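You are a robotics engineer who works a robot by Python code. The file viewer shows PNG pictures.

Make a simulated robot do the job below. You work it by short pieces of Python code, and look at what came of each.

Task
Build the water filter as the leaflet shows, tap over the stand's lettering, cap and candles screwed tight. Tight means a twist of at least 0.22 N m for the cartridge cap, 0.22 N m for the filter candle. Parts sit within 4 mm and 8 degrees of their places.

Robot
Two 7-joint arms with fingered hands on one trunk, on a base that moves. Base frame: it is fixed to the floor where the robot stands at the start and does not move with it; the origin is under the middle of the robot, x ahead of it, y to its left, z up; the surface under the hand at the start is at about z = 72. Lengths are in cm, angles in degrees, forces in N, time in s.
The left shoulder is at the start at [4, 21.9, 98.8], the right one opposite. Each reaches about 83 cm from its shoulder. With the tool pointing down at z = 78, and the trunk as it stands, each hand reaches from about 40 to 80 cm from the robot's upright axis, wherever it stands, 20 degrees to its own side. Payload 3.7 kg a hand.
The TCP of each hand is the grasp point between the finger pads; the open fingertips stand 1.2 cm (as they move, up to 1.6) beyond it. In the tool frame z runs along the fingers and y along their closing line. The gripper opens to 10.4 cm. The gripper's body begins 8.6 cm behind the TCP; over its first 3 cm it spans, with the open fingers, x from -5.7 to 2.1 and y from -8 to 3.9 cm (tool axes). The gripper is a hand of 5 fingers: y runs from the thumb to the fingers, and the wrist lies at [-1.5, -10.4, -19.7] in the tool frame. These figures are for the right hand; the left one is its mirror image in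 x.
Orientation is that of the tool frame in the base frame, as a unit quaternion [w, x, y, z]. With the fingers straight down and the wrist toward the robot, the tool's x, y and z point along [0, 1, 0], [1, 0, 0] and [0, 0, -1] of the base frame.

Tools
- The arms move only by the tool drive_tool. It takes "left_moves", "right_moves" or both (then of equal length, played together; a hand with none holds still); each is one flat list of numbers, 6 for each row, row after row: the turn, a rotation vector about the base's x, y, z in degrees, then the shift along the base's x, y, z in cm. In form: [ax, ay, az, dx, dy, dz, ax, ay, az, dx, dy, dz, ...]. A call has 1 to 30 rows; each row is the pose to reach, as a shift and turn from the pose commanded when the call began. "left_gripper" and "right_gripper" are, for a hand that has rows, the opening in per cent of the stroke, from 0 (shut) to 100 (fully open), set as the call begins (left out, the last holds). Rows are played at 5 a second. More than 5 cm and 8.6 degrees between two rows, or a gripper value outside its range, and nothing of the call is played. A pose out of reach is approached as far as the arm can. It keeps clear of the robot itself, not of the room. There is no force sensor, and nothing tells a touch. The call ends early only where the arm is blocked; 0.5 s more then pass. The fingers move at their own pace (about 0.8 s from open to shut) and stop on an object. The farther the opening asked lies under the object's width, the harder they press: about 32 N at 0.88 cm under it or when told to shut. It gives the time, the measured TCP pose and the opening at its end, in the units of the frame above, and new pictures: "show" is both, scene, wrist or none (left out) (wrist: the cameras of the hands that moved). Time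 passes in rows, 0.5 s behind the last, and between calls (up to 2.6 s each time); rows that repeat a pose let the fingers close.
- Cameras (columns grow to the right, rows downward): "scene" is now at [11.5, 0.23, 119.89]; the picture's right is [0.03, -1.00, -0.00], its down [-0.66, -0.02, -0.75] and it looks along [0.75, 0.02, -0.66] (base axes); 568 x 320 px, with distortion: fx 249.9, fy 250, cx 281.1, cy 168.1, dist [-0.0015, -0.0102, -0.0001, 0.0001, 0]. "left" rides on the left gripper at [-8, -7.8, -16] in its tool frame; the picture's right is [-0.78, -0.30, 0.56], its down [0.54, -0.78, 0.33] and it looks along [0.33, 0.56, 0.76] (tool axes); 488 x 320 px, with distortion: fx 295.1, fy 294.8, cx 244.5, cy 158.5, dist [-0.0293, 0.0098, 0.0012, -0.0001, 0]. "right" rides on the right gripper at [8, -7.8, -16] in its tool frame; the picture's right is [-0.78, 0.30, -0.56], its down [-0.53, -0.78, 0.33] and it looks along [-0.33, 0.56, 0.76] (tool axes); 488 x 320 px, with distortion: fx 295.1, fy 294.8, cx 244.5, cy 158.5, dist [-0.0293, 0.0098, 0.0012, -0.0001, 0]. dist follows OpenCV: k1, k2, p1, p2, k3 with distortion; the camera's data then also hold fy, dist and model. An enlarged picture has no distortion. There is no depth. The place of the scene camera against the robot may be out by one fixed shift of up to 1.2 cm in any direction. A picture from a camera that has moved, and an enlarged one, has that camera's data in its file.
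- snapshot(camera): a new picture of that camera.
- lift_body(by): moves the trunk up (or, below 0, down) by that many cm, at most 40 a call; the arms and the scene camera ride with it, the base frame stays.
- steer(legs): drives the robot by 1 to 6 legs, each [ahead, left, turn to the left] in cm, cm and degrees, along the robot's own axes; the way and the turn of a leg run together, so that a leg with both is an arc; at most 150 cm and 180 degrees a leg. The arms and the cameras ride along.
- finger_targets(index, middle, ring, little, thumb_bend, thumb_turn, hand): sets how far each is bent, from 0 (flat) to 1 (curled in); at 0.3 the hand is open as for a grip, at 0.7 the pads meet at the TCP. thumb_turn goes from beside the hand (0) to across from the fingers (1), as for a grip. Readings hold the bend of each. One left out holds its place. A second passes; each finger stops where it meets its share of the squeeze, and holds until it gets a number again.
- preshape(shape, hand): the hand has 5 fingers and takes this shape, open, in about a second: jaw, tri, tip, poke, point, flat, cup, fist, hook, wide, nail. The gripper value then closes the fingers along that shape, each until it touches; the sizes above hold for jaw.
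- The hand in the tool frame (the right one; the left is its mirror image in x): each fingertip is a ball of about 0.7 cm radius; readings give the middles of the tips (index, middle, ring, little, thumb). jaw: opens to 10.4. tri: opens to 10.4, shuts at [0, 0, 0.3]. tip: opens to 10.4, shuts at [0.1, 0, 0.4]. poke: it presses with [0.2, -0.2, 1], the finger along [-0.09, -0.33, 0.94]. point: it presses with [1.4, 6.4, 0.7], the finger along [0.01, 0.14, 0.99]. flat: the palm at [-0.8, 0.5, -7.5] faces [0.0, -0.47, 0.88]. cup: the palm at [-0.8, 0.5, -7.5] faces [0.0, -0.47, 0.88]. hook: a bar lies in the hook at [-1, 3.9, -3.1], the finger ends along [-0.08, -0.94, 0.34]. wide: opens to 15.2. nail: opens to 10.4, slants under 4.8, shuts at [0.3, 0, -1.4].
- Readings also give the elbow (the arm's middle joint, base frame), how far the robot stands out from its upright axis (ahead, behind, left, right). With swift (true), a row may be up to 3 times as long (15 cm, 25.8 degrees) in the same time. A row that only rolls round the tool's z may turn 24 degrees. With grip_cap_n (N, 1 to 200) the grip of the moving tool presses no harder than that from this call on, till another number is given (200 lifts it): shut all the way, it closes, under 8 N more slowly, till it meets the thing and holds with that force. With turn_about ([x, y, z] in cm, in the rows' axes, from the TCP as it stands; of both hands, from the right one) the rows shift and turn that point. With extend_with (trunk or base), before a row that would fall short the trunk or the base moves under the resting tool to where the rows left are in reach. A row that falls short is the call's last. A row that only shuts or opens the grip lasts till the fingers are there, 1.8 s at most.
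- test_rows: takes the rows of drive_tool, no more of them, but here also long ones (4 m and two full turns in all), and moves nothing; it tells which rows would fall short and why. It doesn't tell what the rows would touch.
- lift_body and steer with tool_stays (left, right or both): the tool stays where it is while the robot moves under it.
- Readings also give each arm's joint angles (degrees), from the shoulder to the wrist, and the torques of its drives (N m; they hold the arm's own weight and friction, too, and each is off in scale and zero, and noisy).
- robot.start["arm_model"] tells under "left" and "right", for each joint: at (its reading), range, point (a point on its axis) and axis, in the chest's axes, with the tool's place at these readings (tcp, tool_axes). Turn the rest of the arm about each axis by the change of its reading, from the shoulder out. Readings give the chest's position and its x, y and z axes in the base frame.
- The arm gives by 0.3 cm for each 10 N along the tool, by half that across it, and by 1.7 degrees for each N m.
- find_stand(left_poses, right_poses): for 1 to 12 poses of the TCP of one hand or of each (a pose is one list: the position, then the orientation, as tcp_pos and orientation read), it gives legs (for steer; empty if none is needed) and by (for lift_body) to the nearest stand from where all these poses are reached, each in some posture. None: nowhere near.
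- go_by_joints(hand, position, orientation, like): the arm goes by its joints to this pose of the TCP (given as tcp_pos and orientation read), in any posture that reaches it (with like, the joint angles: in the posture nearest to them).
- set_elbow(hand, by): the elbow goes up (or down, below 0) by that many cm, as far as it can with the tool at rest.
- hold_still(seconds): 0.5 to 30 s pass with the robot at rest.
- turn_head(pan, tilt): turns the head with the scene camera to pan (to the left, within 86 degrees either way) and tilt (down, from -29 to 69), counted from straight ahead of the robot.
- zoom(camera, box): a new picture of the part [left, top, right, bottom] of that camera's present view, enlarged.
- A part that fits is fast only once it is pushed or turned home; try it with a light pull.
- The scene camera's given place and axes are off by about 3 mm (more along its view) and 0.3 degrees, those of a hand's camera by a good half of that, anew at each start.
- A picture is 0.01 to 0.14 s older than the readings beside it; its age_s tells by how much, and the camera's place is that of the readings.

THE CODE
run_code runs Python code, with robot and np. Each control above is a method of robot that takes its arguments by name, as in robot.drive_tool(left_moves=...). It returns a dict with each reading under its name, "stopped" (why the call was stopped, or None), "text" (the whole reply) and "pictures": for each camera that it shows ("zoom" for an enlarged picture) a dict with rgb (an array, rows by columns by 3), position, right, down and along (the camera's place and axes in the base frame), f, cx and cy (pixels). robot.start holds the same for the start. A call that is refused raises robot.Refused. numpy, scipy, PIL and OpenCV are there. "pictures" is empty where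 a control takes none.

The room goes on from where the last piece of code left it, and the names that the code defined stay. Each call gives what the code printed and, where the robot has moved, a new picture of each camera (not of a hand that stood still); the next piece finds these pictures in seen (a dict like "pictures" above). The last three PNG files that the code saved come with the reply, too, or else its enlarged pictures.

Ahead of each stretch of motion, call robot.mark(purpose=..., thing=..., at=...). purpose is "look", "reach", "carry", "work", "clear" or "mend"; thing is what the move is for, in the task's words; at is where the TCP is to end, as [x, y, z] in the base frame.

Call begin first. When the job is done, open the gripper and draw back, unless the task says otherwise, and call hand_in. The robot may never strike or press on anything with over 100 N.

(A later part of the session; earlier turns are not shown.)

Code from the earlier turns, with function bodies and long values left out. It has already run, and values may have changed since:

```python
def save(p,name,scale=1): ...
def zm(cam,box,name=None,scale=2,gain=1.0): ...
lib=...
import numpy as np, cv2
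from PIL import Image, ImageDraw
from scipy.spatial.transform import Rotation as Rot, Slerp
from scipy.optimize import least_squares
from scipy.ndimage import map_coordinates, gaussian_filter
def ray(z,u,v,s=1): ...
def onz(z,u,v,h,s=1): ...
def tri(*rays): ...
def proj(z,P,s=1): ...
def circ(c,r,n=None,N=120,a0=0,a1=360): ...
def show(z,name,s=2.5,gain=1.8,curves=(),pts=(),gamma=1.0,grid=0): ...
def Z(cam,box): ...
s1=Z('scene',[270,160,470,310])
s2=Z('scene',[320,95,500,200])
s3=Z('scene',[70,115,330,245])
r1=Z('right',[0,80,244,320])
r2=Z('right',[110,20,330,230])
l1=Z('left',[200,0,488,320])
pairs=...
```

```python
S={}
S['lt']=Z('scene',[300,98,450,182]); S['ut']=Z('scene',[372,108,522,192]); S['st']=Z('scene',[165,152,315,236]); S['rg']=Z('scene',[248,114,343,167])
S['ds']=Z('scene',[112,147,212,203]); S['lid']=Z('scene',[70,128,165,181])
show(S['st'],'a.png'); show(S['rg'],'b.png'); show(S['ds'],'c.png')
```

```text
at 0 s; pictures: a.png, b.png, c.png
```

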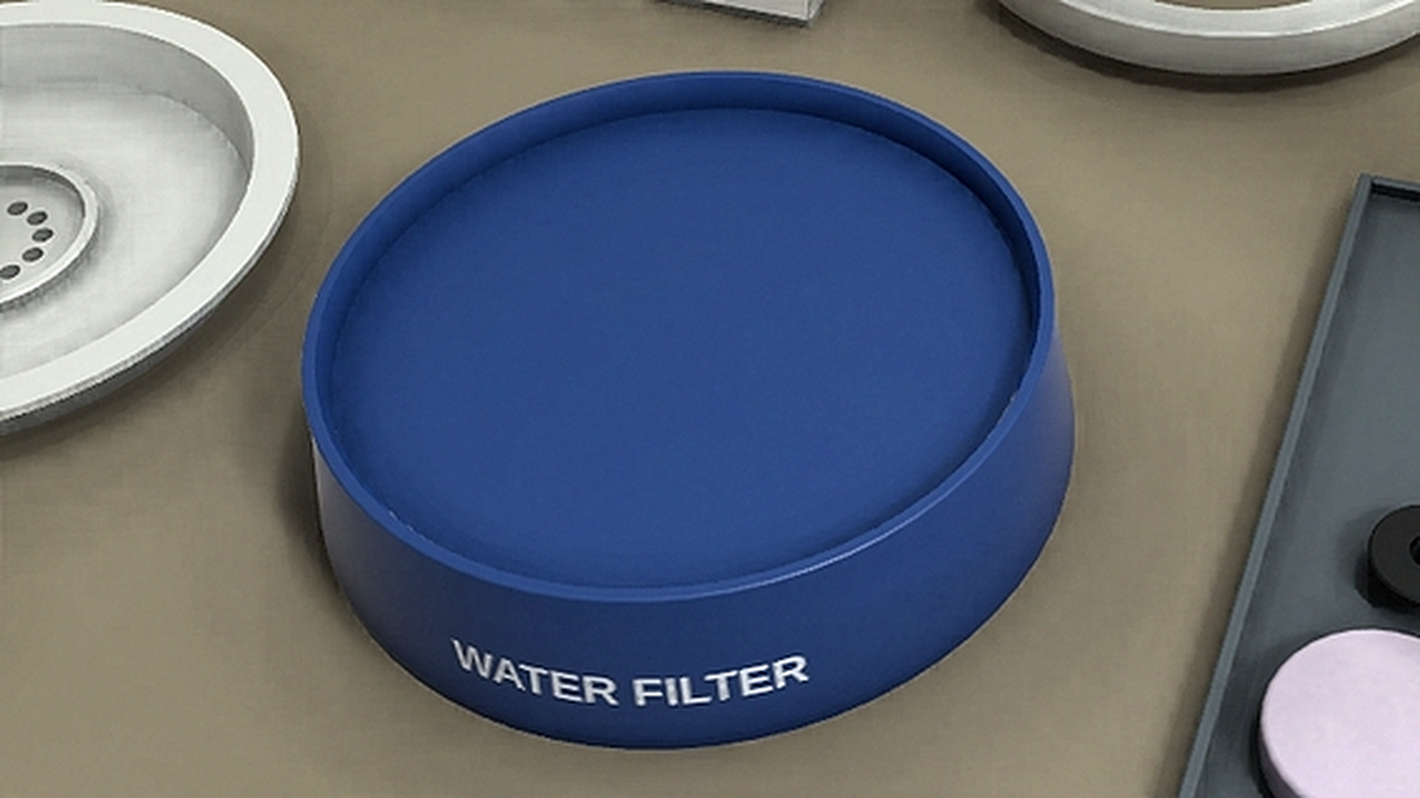

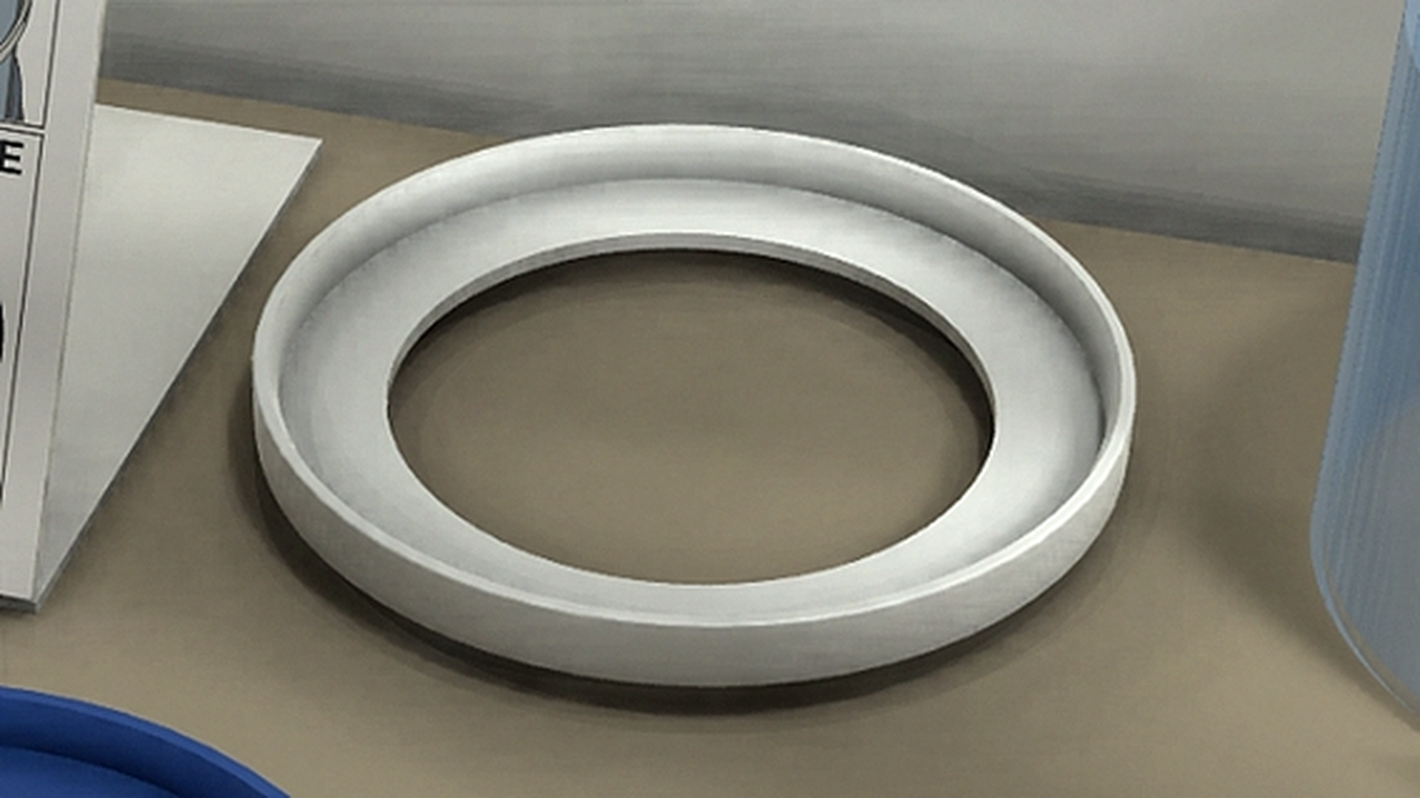

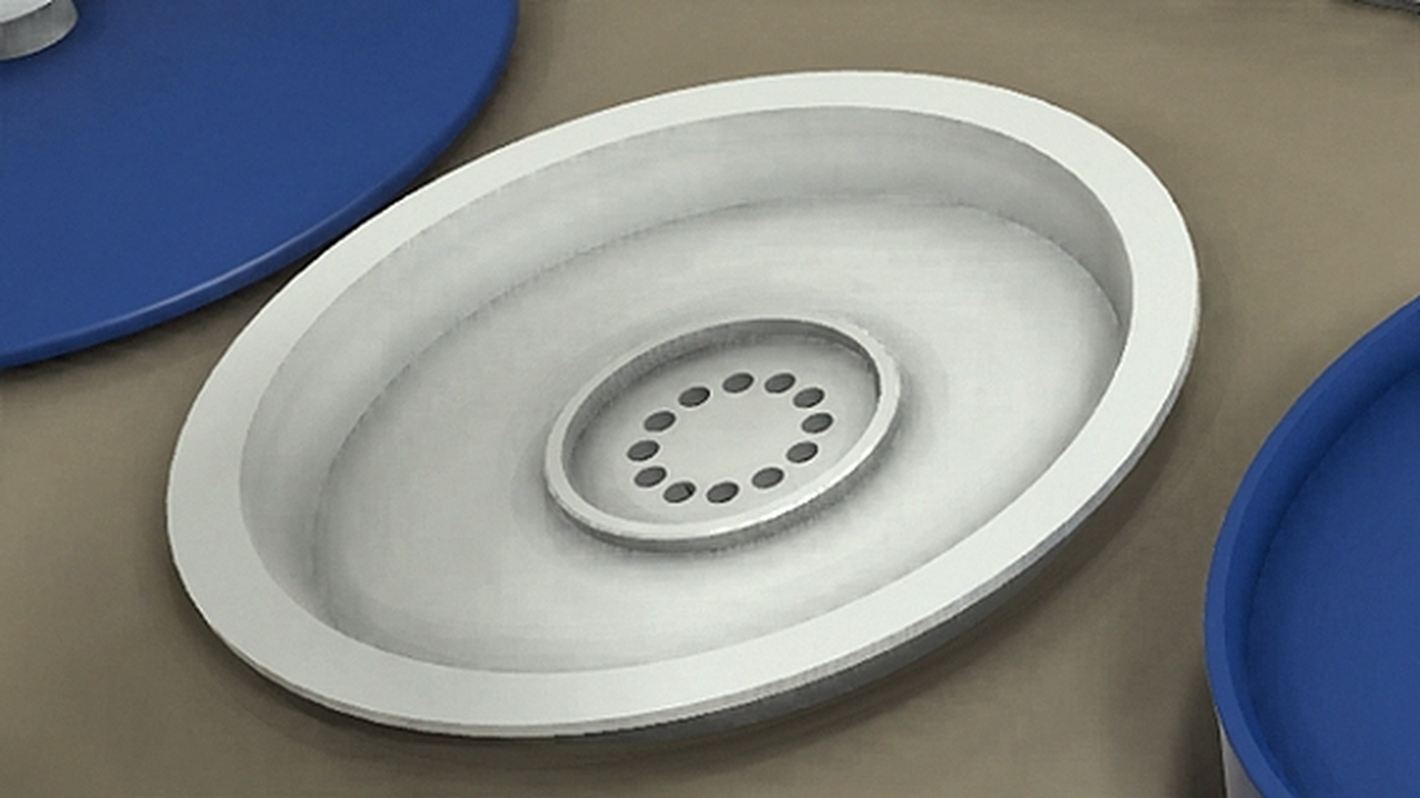

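```python
S['t1']=Z('scene',[292,200,387,262]); S['t2']=Z('scene',[320,165,445,225]); S['t3']=Z('scene',[360,205,460,290])
show(S['t1'],'a.png'); show(S['t2'],'b.png'); show(S['t3'],'c.png')
```

```text
at 0 s; pictures: a.png, b.png, c.png
```

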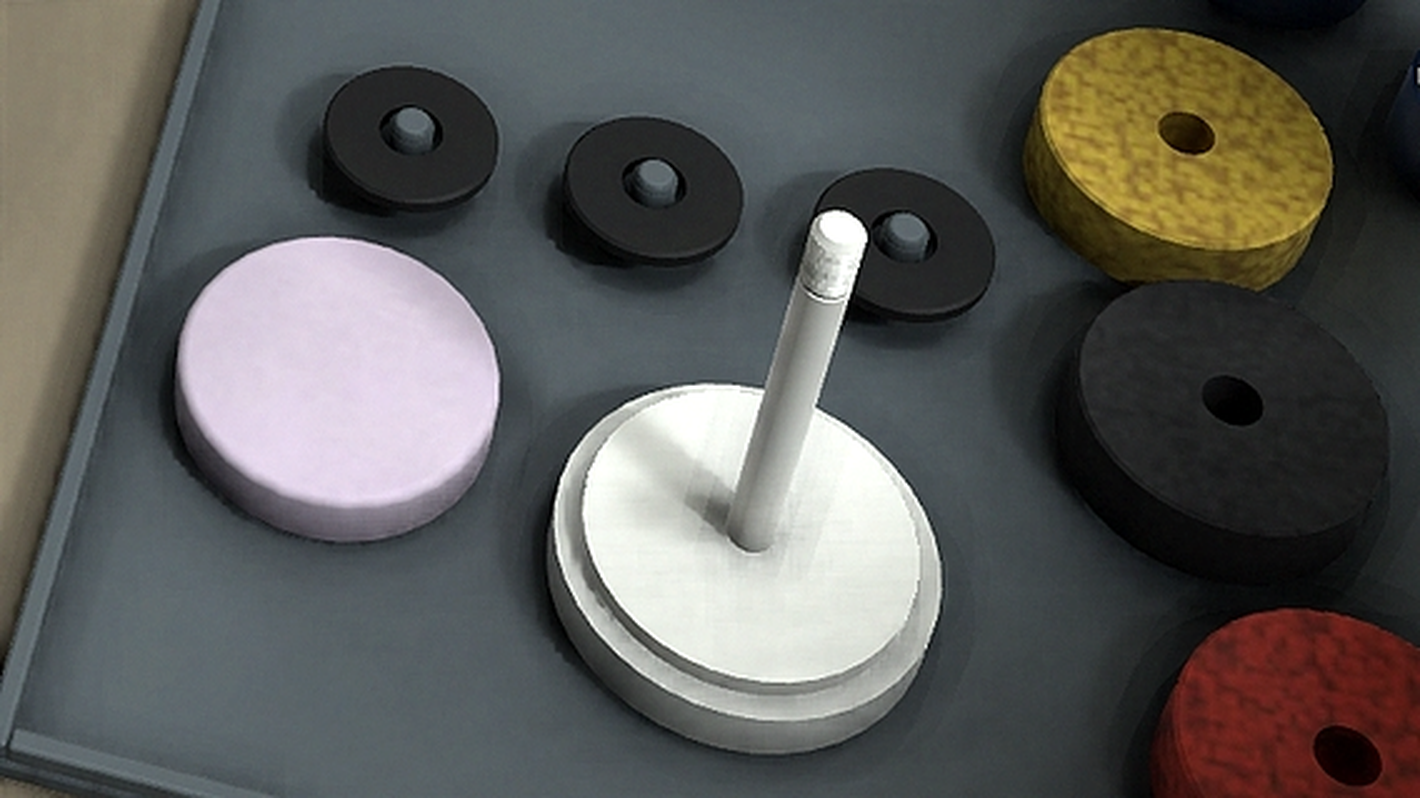

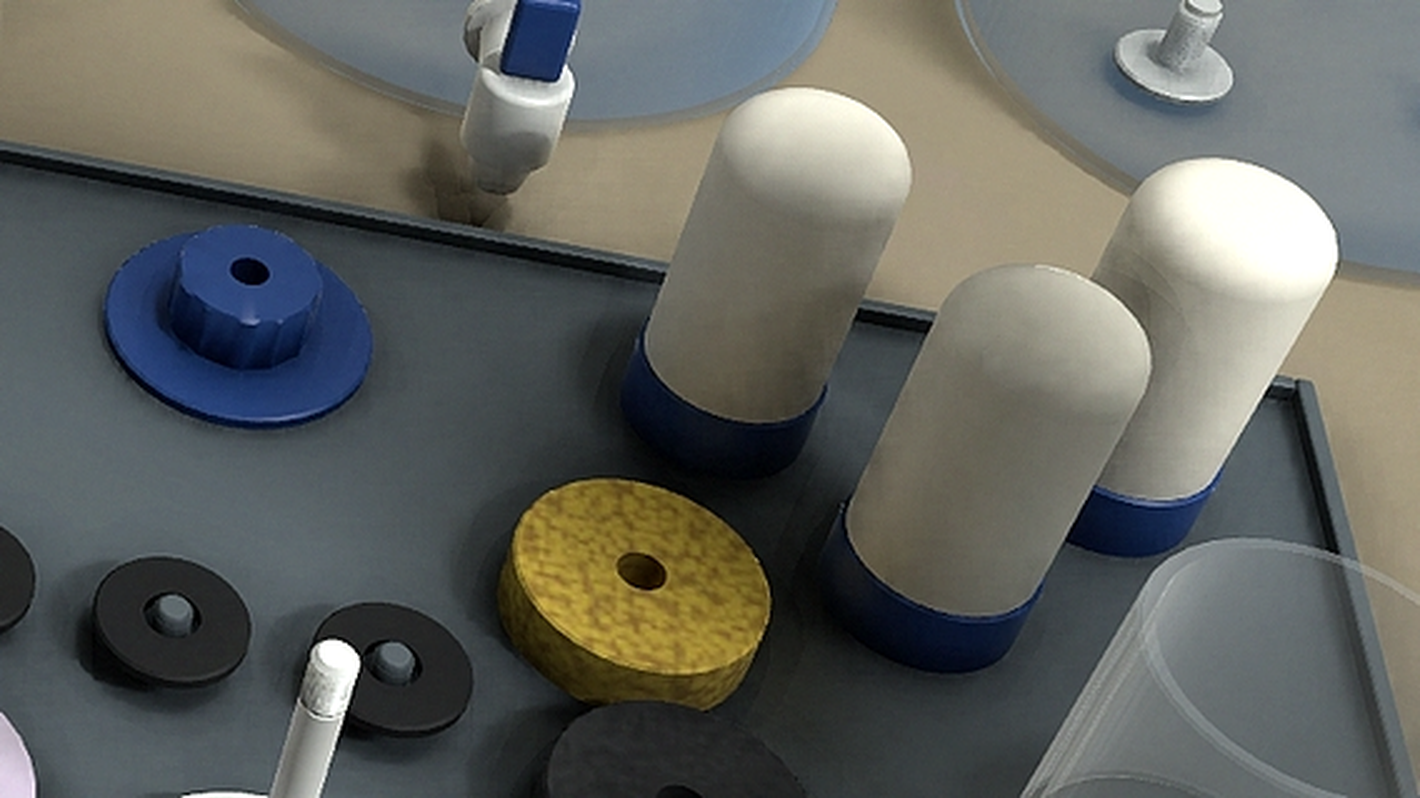

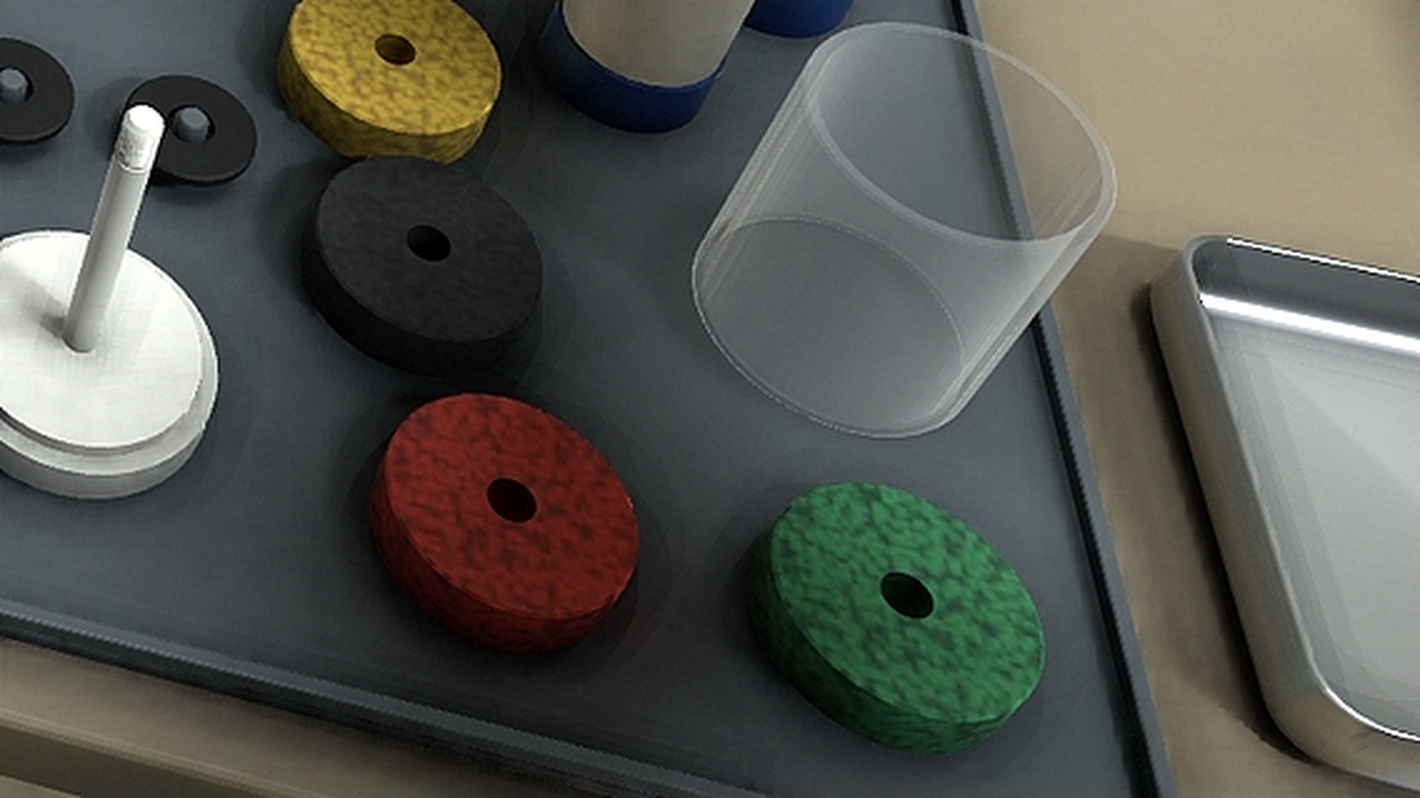

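```python
lib2 = r'''
CORR={'scene':np.zeros(6),'left':np.zeros(6),'right':np.zeros(6)}  # shift in camera axes (cm), rot in camera axes (deg)
def corr(z,c=None):
    if c is None: c=CORR[z['cam']]
    raw=z.get('raw',z)
    R=np.stack([raw['right'],raw['down'],raw['along']],1).astype(float)
    U,_,Vt=np.linalg.svd(R);R=U@Vt
    R2=R@Rot.from_rotvec(np.radians(c[3:])).as_matrix()
    o=dict(raw);o['raw']=raw;o['position']=np.array(raw['position'],float)+R@c[:3];o['right'],o['down'],o['along']=R2.T
    return o
def Z(cam,box):
    z=robot.zoom(camera=cam,box=[float(b) for b in box])['pictures']['zoom'];z['cam']=cam;return corr(z)
def snap(cam):
    z=robot.snapshot(camera=cam)['pictures'][cam];z['cam']=cam;return corr(z)
def edges(z,C,w=4,sig=1.0,sign=0,thr=0.3,chan=None):
    """snap projected curve C to the strongest edge within w px"""
    im=z['rgb'].astype(float)
    im=np.log(im+8)*60
    im=np.stack([gaussian_filter(im[...,k],sig) for k in range(3)],-1)
    q=proj(z,C);t=np.gradient(q,axis=0);t/=np.linalg.norm(t,axis=1)[:,None];n=np.stack([t[:,1],-t[:,0]],1)
    ss=np.arange(-w,w+.01,.25);out=[];H,W=im.shape[:2]
    for p,nn,tt in zip(q,n,t):
        if not(w+2<p[0]<W-w-3 and w+2<p[1]<H-w-3): continue
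        pr=0
        for o in(-1.5,0,1.5):
            P=p+o*tt+np.outer(ss,nn)
            pr=pr+np.stack([map_coordinates(im[...,k],[P[:,1],P[:,0]],order=3,prefilter=False) for k in range(3)],1)/3
        g=np.gradient(pr,axis=0)*4
        if chan is not None: m=g@np.array(chan,float); m=np.abs(m) if sign==0 else m*sign
        elif sign: m=g.mean(1)*sign
        else: m=np.linalg.norm(g,axis=1)/1.73
        i=int(np.argmax(m))
        if 0<i<len(ss)-1 and m[i]>thr:
            d=0.5*(m[i-1]-m[i+1])/(m[i-1]-2*m[i]+m[i+1]-1e-9)
            out.append(p+nn*(ss[i]+d*.25))
    return np.array(out).reshape(-1,2)
def cres(z,px,c,r,n=None):
    """signed px distance of image points to the projected circle"""
    q=proj(z,circ(c,r,n,N=721));
    d=((px[:,None,:]-q[None,:-1])**2).sum(-1);i=d.argmin(1)
    t=q[i+1]-q[i];t/=np.linalg.norm(t,axis=1)[:,None]
    e=px-q[i];return e[:,0]*t[:,1]-e[:,1]*t[:,0]
def PX(l,s=2.5): return (np.array(l,float).reshape(-1,2)+.5)/s-.5
def fitc(obs,c,r,free='xyzr',n=None):
    p0=dict(x=c[0],y=c[1],z=c[2],r=r,a=0 if n is None else n[0]/n[2],b=0 if n is None else n[1]/n[2])
    def un(x):
        p=dict(p0);p.update(dict(zip(free,x)));return np.array([p['x'],p['y'],p['z']]),p['r'],np.array([p['a'],p['b'],1.])
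    f=lambda x:np.concatenate([cres(z,px,*un(x)) for z,px in obs])
    s=least_squares(f,[p0[k] for k in free],loss='soft_l1',f_scale=0.5,diff_step=None,x_scale=1.0)
    c,r,n=un(s.x);return c,r,n,float(np.median(np.abs(s.fun)))
def refine(zs,c,r,free='xyzr',n=None,ws=(4,2.5,2),arcs=None,**k):
    for w in ws:
        obs=[]
        for i,z in enumerate(zs):
            aa=[(0,360)] if arcs is None or arcs[i] is None else arcs[i]
            px=np.concatenate([edges(z,circ(c,r,n,N=max(8,int((a1-a0)/3)),a0=a0,a1=a1),w=w,**k) for a0,a1 in aa])
            if len(px): obs.append((z,px))
        c,r,n,e=fitc(obs,c,r,free,n)
    return c,r,n,e,obs
'''
open('lib2.py','w').write(lib2); exec(lib2)
for k in S: S[k]['cam']='scene'
for z in (s1,s2,s3): z['cam']='scene'
r1['cam']=r2['cam']='right'; l1['cam']='left'
R0={}
R0['a']=Z('right',[0,110,140,220]); R0['b']=Z('right',[0,190,190,320]); R0['c']=Z('right',[110,25,280,155]); R0['d']=Z('right',[20,0,160,90]); R0['e']=Z('right',[200,110,330,225])
L0={}
L0['st']=Z('left',[300,135,488,300]); L0['rg']=Z('left',[325,0,488,115]); L0['ds']=Z('left',[195,180,335,300])
show(R0['a'],'a.png'); show(R0['b'],'b.png'); show(R0['c'],'c.png')
```

```text
at 0 s; pictures: a.png, b.png, c.png
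```

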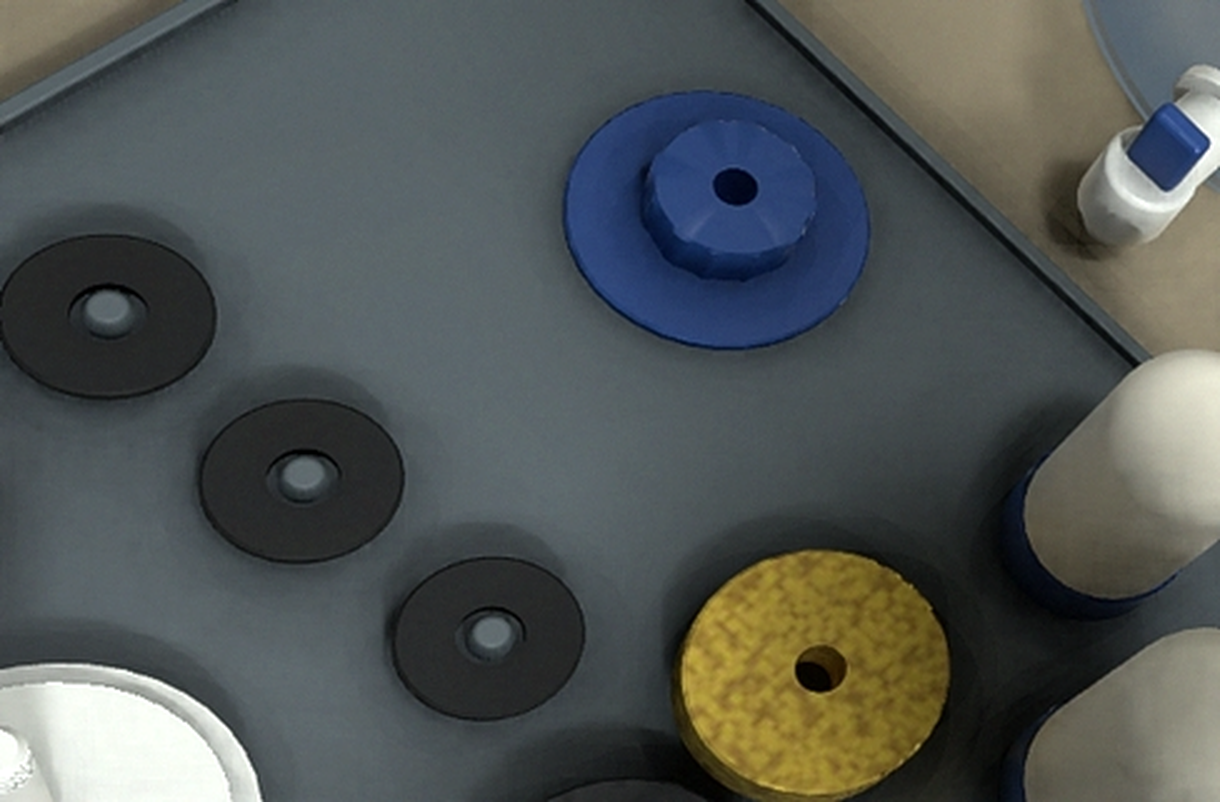

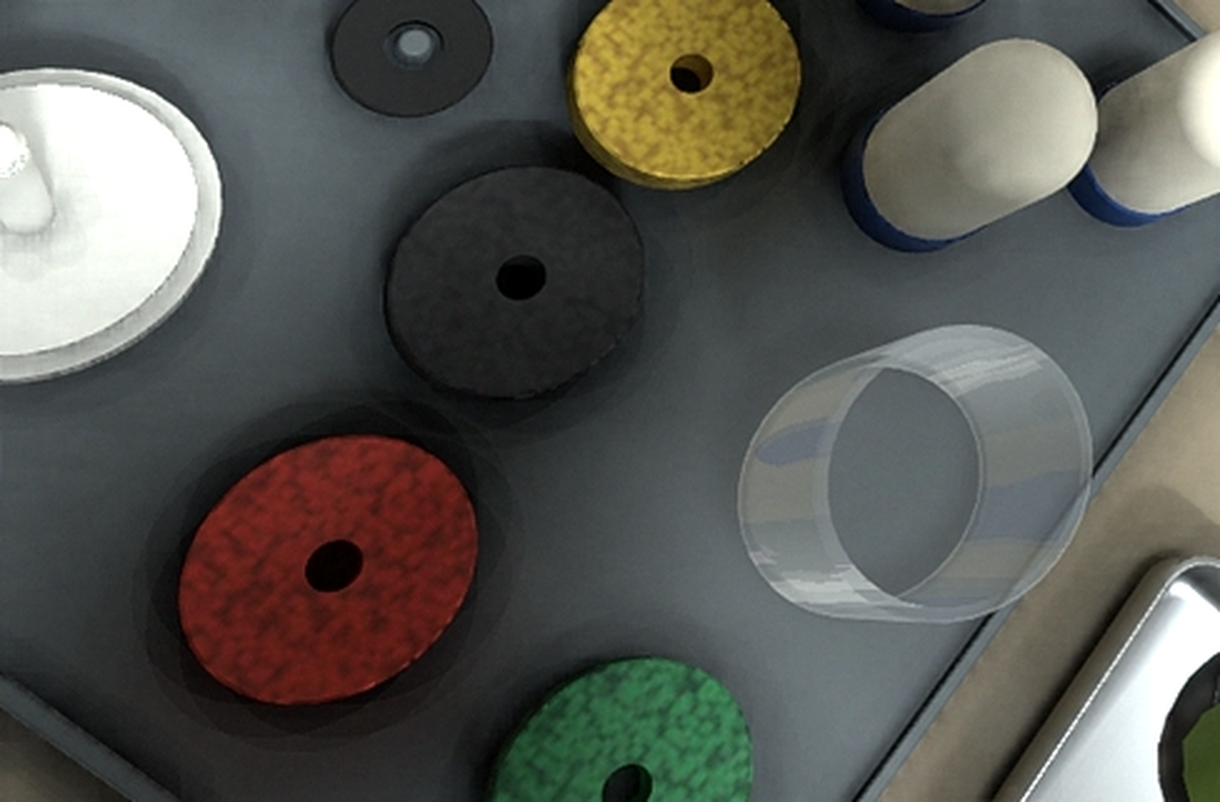

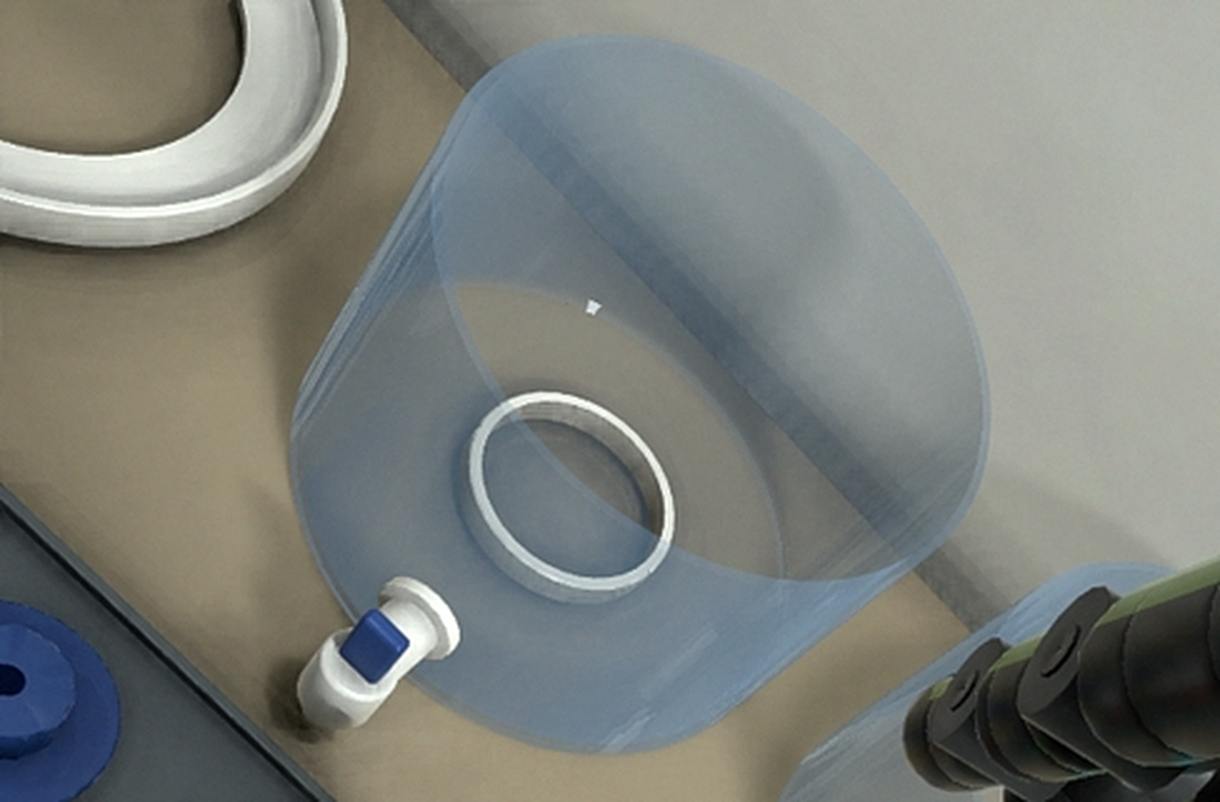

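```python
pts={'cap':[(S['t2'],(249,271)),(R0['a'],(735,186))],
'yel':[(S['t1'],(1186,133)),(R0['a'],(820,669))],
'blk':[(S['t1'],(1233,400)),(R0['b'],(521,277))],
'red':[(S['t3'],(511,500)),(R0['b'],(334,566))],
'grn':[(S['t3'],(907,595)),(R0['b'],(627,787))],
'w1':[(S['t1'],(413,121)),(R0['a'],(108,307))],
'w2':[(S['t1'],(657,174)),(R0['a'],(304,471))],
'w3':[(S['t1'],(907,226)),(R0['a'],(491,631))],
'ds':[(S['ds'],(730,436)),(l1,(781*2.5/3,728*2.5/3))],
'lf1':[(S['rg'],(321,139)),(l1,(948*2.5/3,172*2.5/3))],
'st1':[(s2,(825,493)),(r2,(843*2.5/3,680*2.5/3))],
'st2':[(s2,(1042,528)),(r2,(954*2.5/3,794*2.5/3))],
'c1':[(S['st'],(1362,175)),(r1,(307*2.5/3,10*2.5/3)),(l1,(1397*2.5/3,296*2.5/3))],
}
# circles: ring inner top edge, stand outer top edge
c,r,n,e=fitc([(S['rg'],PX([(390,400),(500,272),(690,233),(900,287),(997,420),(900,548),(700,584),(480,527)]))],[75,-3,73],6,'xyr'); print(c,r,e)
c_rg,r_rg=c,r
c,r,n,e=fitc([(S['st'],PX([(303,370),(450,150),(740,70),(980,150),(1054,300),(900,530),(630,601),(380,525)]))],[55,10,78],9,'xyr'); print(c,r,e)
c_st,r_st=c,r
c,r,n,e=fitc([(S['st'],PX([(303,370),(450,150),(740,70),(980,150),(1054,300),(900,530),(630,601),(380,525)])),(l1,PX([(958,640),(1030,500),(1160,446),(1330,510),(1412,670),(1230,855),(1050,790)],3))],c,r,'xyzr'); print(c,r,e)
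c_st,r_st=c,r
show(L0['st'],'a.png',curves=[circ(c,r)]); show(L0['rg'],'b.png',curves=[circ(c_rg,r_rg)]); show(R0['d'],'c.png',curves=[circ(c_rg,r_rg)])
```

```text
[78.53 -1.97 73.  ] 6.574667209881423 0.4310371207037915
[53.09 11.96 78.  ] 9.264337688680303 0.3148222329606974
[53.26 11.99 77.83] 9.298568855194217 0.4155997563449638
at 0 s; pictures: a.png, b.png, c.png
```

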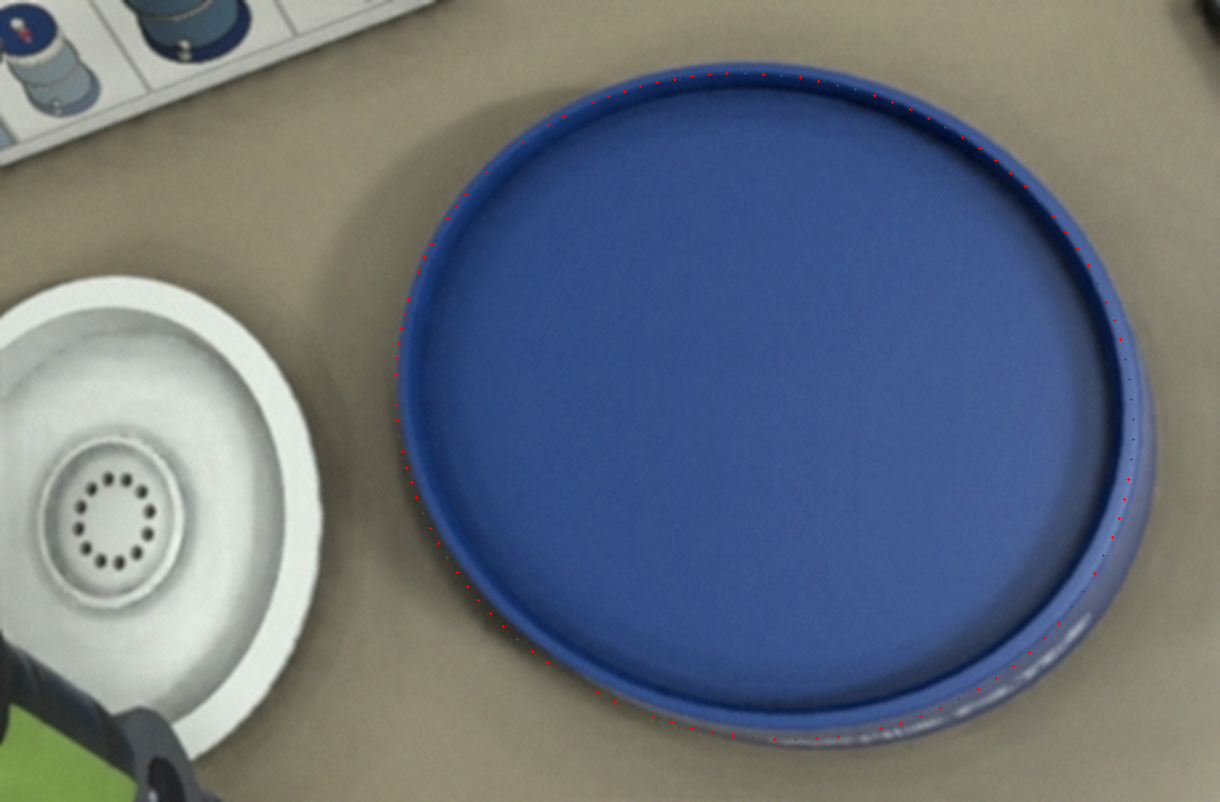

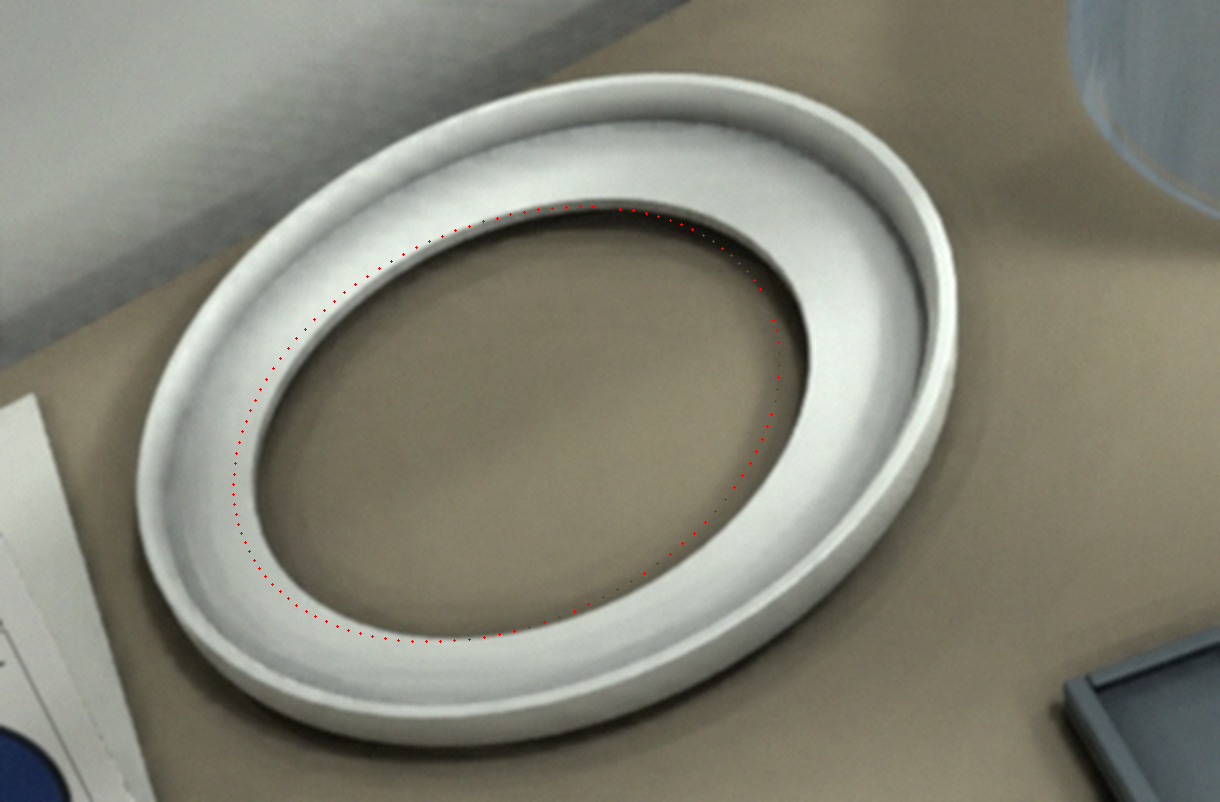

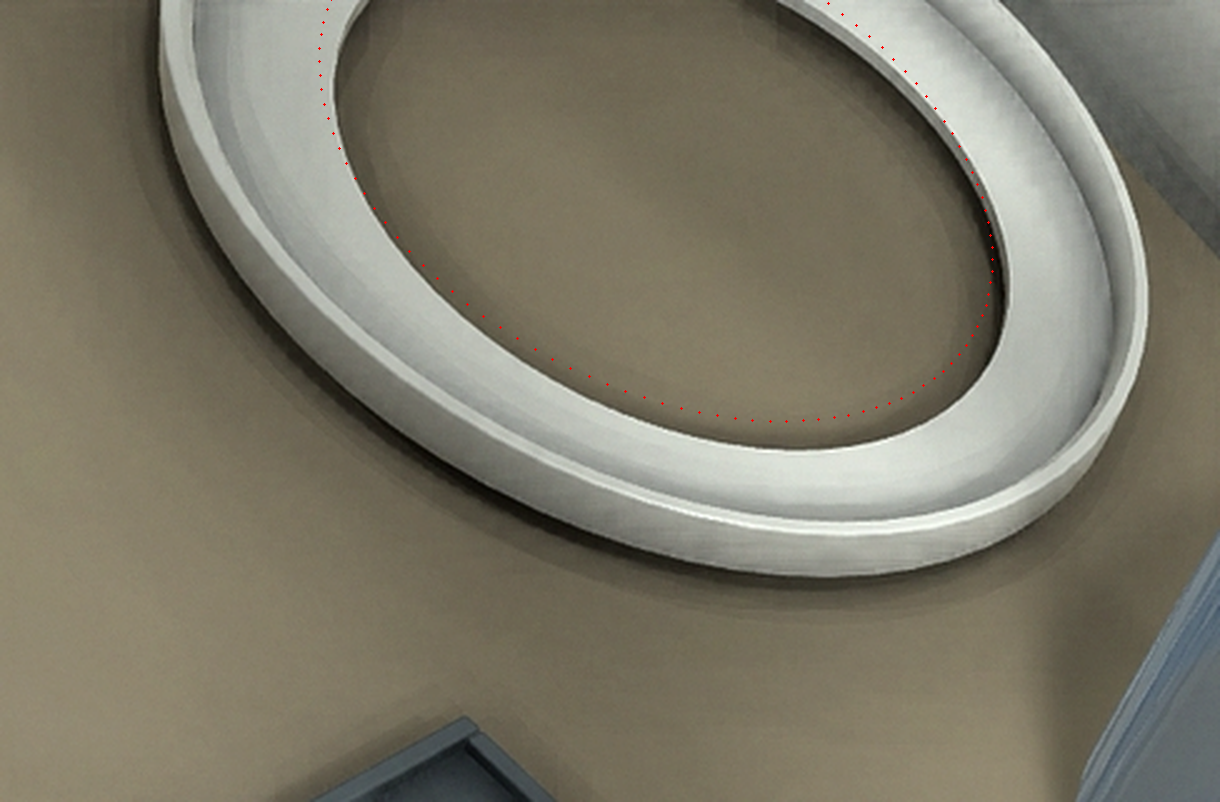

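```python
def single(z,clicks,h,c0,r0,s=2.5,**k):
    c,r,n,e=fitc([(z,PX(clicks,s))],[c0[0],c0[1],h],r0,'xyr')
    c,r,n,e,obs=refine([z],c,r,'xyr',ws=(2,1.5),**k); return c,r,e,obs[0][1]
cir={}
cir['rgin']=[]
for z,cl in [(S['rg'],[(390,400),(500,272),(690,233),(900,287),(997,420),(900,548),(700,584),(480,527)]),(L0['rg'],[(253,470),(400,265),(610,198),(809,350),(700,545),(440,636),(300,590)]),(R0['d'],[(332,90),(430,285),(800,450),(1010,280),(900,70),(600,405)])]:
    c,r,n,e=fitc([(z,PX(cl))],[78,-2,73],6.5,'xyr'); print(c,r,e)
    arcs=[[(110,250)]]
    px=edges(z,circ(c,r,N=60,a0=100,a1=260),w=2)
    cir['rgin'].append((z,np.vstack([px,PX(cl)])))
cir['st']=[]
for z,cl,a in [(S['st'],[(303,370),(450,150),(740,70),(980,150),(1054,300),(900,530),(630,601),(380,525)],(-85,90)),(L0['st'],[(397,380),(520,140),(750,62),(1000,150),(1140,420),(1020,660),(800,729),(500,607)],(-60,100))]:
    c,r,n,e=fitc([(z,PX(cl))],[53,12,78],9.3,'xyr'); print(c,r,e)
    px=edges(z,circ(c,r,N=60,a0=a[0],a1=a[1]),w=2.5)
    cir['st'].append((z,np.vstack([px,PX(cl)])))
pts['ds']=[(S['ds'],(730,436)),(L0['st'],(114,521))]
pts['lf1']=[(S['rg'],(321,139)),(L0['rg'],(35,393))]
pts['c1']=[(S['st'],(1362,175)),(R0['d'],(467,715)),(L0['rg'],(1064,682))]
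names=list(pts); P0=np.array([tri(*[ray(z,*p,2.5) for z,p in pts[k]])[0] for k in names])
C0=np.array([[78,-2.3,73,6.5],[53.2,12,77.8,9.3]])
def resid(x):
    cc={'scene':x[:6],'left':x[6:12],'right':x[12:18]}
    P=x[18:18+3*len(names)].reshape(-1,3);C=x[18+3*len(names):].reshape(-1,4)
    out=[cc['scene']/np.array([.7,.7,.8,.2,.2,.2]),cc['left']/np.array([.12,.12,.15,.12,.12,.12]),cc['right']/np.array([.12,.12,.15,.12,.12,.12])]
    for k,p in zip(names,P):
        for z,q in pts[k]: out.append((proj(corr(z,cc[z['cam']]),p)[0]-PX(q)[0])/0.7)
    for k,c in zip(['rgin','st'],C):
        for z,px in cir[k]: out.append(cres(corr(z,cc[z['cam']]),px,c[:3],c[3])/1.2)
    d=dict(zip(names,P))
    hs=np.array([d[k][2] for k in['yel','blk','red','grn']]); out.append((hs-hs.mean())/0.03)
    hs=np.array([d[k][2] for k in['w1','w2','w3']]); out.append((hs-hs.mean())/0.05)
    return np.concatenate(out)
s=least_squares(resid,np.r_[np.zeros(18),P0.ravel(),C0.ravel()],loss='soft_l1')
x=s.x; print(x[:18].reshape(3,6), s.cost); 
for k,p in zip(names,x[18:18+3*len(names)].reshape(-1,3)): print(k,p)
print(x[-8:].reshape(2,4))
cov=np.linalg.inv(s.jac.T@s.jac); print(np.sqrt(np.diag(cov))[:24])
CORR['scene']=x[:6].copy();CORR['left']=x[6:12].copy();CORR['right']=x[12:18].copy()
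print(corr(S['st'])['position'])
```

```text
[78.53 -1.97 73.  ] 6.574667210044302 0.43103711998143357
[78.28 -2.47 73.  ] 6.604717233800025 0.4754655305535139
[78.22 -2.52 73.  ] 6.65293127468247 0.30460426067671226
[53.09 11.96 78.  ] 9.264337687977655 0.31482226154042164
[53.38 11.72 78.  ] 9.279896446191385 0.5493094729964069
[[ 0.45  0.28 -0.44  0.04  0.08 -0.06]
 [ 0.03  0.02  0.05  0.04  0.06 -0.02]
 [ 0.02 -0.03 -0.05  0.03 -0.01  0.  ]] 15.458102542555297
cap [ 57.28 -14.59  74.38]
yel [ 49.16 -21.51  73.94]
blk [ 43.39 -20.82  73.94]
red [ 36.94 -20.87  73.94]
grn [ 35.12 -28.41  73.93]
w1 [49.03 -7.45 73.87]
w2 [ 47.99 -11.75  73.86]
w3 [ 46.93 -16.04  73.88]
ds [59.85 33.65 72.67]
lf1 [89.82  6.36 72.38]
st1 [ 67.68 -40.16  74.55]
st2 [ 65.88 -47.41  74.54]
c1 [63.95 -6.55 72.94]
[[78.2  -2.49 73.05  6.61]
 [53.63 11.74 77.06  9.5 ]]
[0.17 0.22 0.18 0.12 0.12 0.12 0.12 0.11 0.13 0.1  0.13 0.11 0.11 0.12 0.13 0.1  0.11 0.1  0.21 0.14 0.41 0.16 0.17 0.41]
[ 11.    -0.24 119.97]
at 0 s; pictures: none, as the robot has not moved
```

```python
def recorr():
    for D in (S,R0,L0):
        for k in D: D[k]=corr(D[k])
recorr(); s1,s2,s3,r1,r2,l1=[corr(z) for z in (s1,s2,s3,r1,r2,l1)]
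def F(obs,c,r,free='xyzr'):
    c,r,n,e=fitc([(z,PX(cl)) for z,cl in obs],c,r,free); return c,r,e
# lower tank rim (outer)
lt=F([(s2,[(189,160),(250,88),(380,65),(550,100),(660,170),(685,222),(620,293),(500,310),(330,280),(230,222)]),(R0['c'],[(500,65),(620,34),(800,100),(930,230),(991,410),(940,540),(800,583),(620,515),(480,370)])],[72,-25,84],8.7); print('lt rim',lt)
ltb=F([(s2,[(142,420),(190,505),(300,560),(450,575),(550,545)]),(R0['c'],[(291,450),(325,585),(480,722),(600,754),(690,735)])],[72,-25,72.3],8.7); print('lt bottom',ltb)
ltr=F([(s2,[(273,400),(300,370),(350,361),(420,380),(459,430),(390,470),(310,451)]),(R0['c'],[(469,470),(490,412),(545,392),(620,420),(675,520),(610,591),(510,550)])],[72,-25,73.5],3.5); print('lt ring',ltr)
ut=F([(s2,[(763,210),(830,152),(920,141),(1100,175),(1260,250),(1337,345),(1290,400),(1180,416),(1000,385),(850,310)])],[69,-43,lt[0][2]],8.7,'xyz'); print('ut rim',ut)
utb=F([(s2,[(659,480),(700,560),(950,672),(1040,683),(1130,655)])],[69,-43,72.3],8.7,'xyr'); print('ut bottom',utb)
stb=F([(S['st'],[(318,500),(400,665),(520,727),(660,749),(850,705),(1000,590),(1075,430)])],[53.6,11.7,72.3],10,'xyr'); print('stand bottom',stb)
sti=F([(S['st'],[(333,400),(450,205),(600,128),(740,107),(900,140),(1000,225)])],[53.63,11.74,76],9,'zr'); print('stand floor',sti)
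sti=F([(S['st'],[(316,380),(400,525),(630,589),(850,545),(1000,420),(1041,300)])],[53.63,11.74,77.06],9,'xyr'); print('stand inner',sti)
show(R0['e'],'a.png'); show(S['lt'],'b.png',curves=[circ(lt[0],lt[1]),circ(ltb[0],ltb[1]),circ(ltr[0],ltr[1])]); show(S['ut'],'c.png',curves=[circ(ut[0],ut[1]),circ(utb[0],utb[1])])
```

```text
lt rim (array([ 74.18, -24.45,  84.15]), np.float64(8.846174533334604), 0.5129697461254482)
lt bottom (array([ 73.92, -24.36,  72.05]), np.float64(8.824896574189834), 0.4760984345395789)
lt ring (array([ 73.96, -24.44,  73.22]), np.float64(3.6597992286156398), 0.3415954319851249)
ut rim (array([ 68.1 , -43.82,  84.53]), 8.7, 0.6057415941998925)
ut bottom (array([ 68.77, -44.32,  72.3 ]), np.float64(8.888409677164438), 0.19800142843505952)
stand bottom (array([53.66, 11.77, 72.3 ]), np.float64(10.049910190106143), 0.2427541332930403)
stand floor (array([53.63, 11.74, 76.13]), np.float64(8.920642263969128), 0.9033168026823888)
stand inner (array([53.61, 11.72, 77.06]), np.float64(9.155616044332367), 0.4086407656844696)
at 0 s; pictures: a.png, b.png, c.png
```

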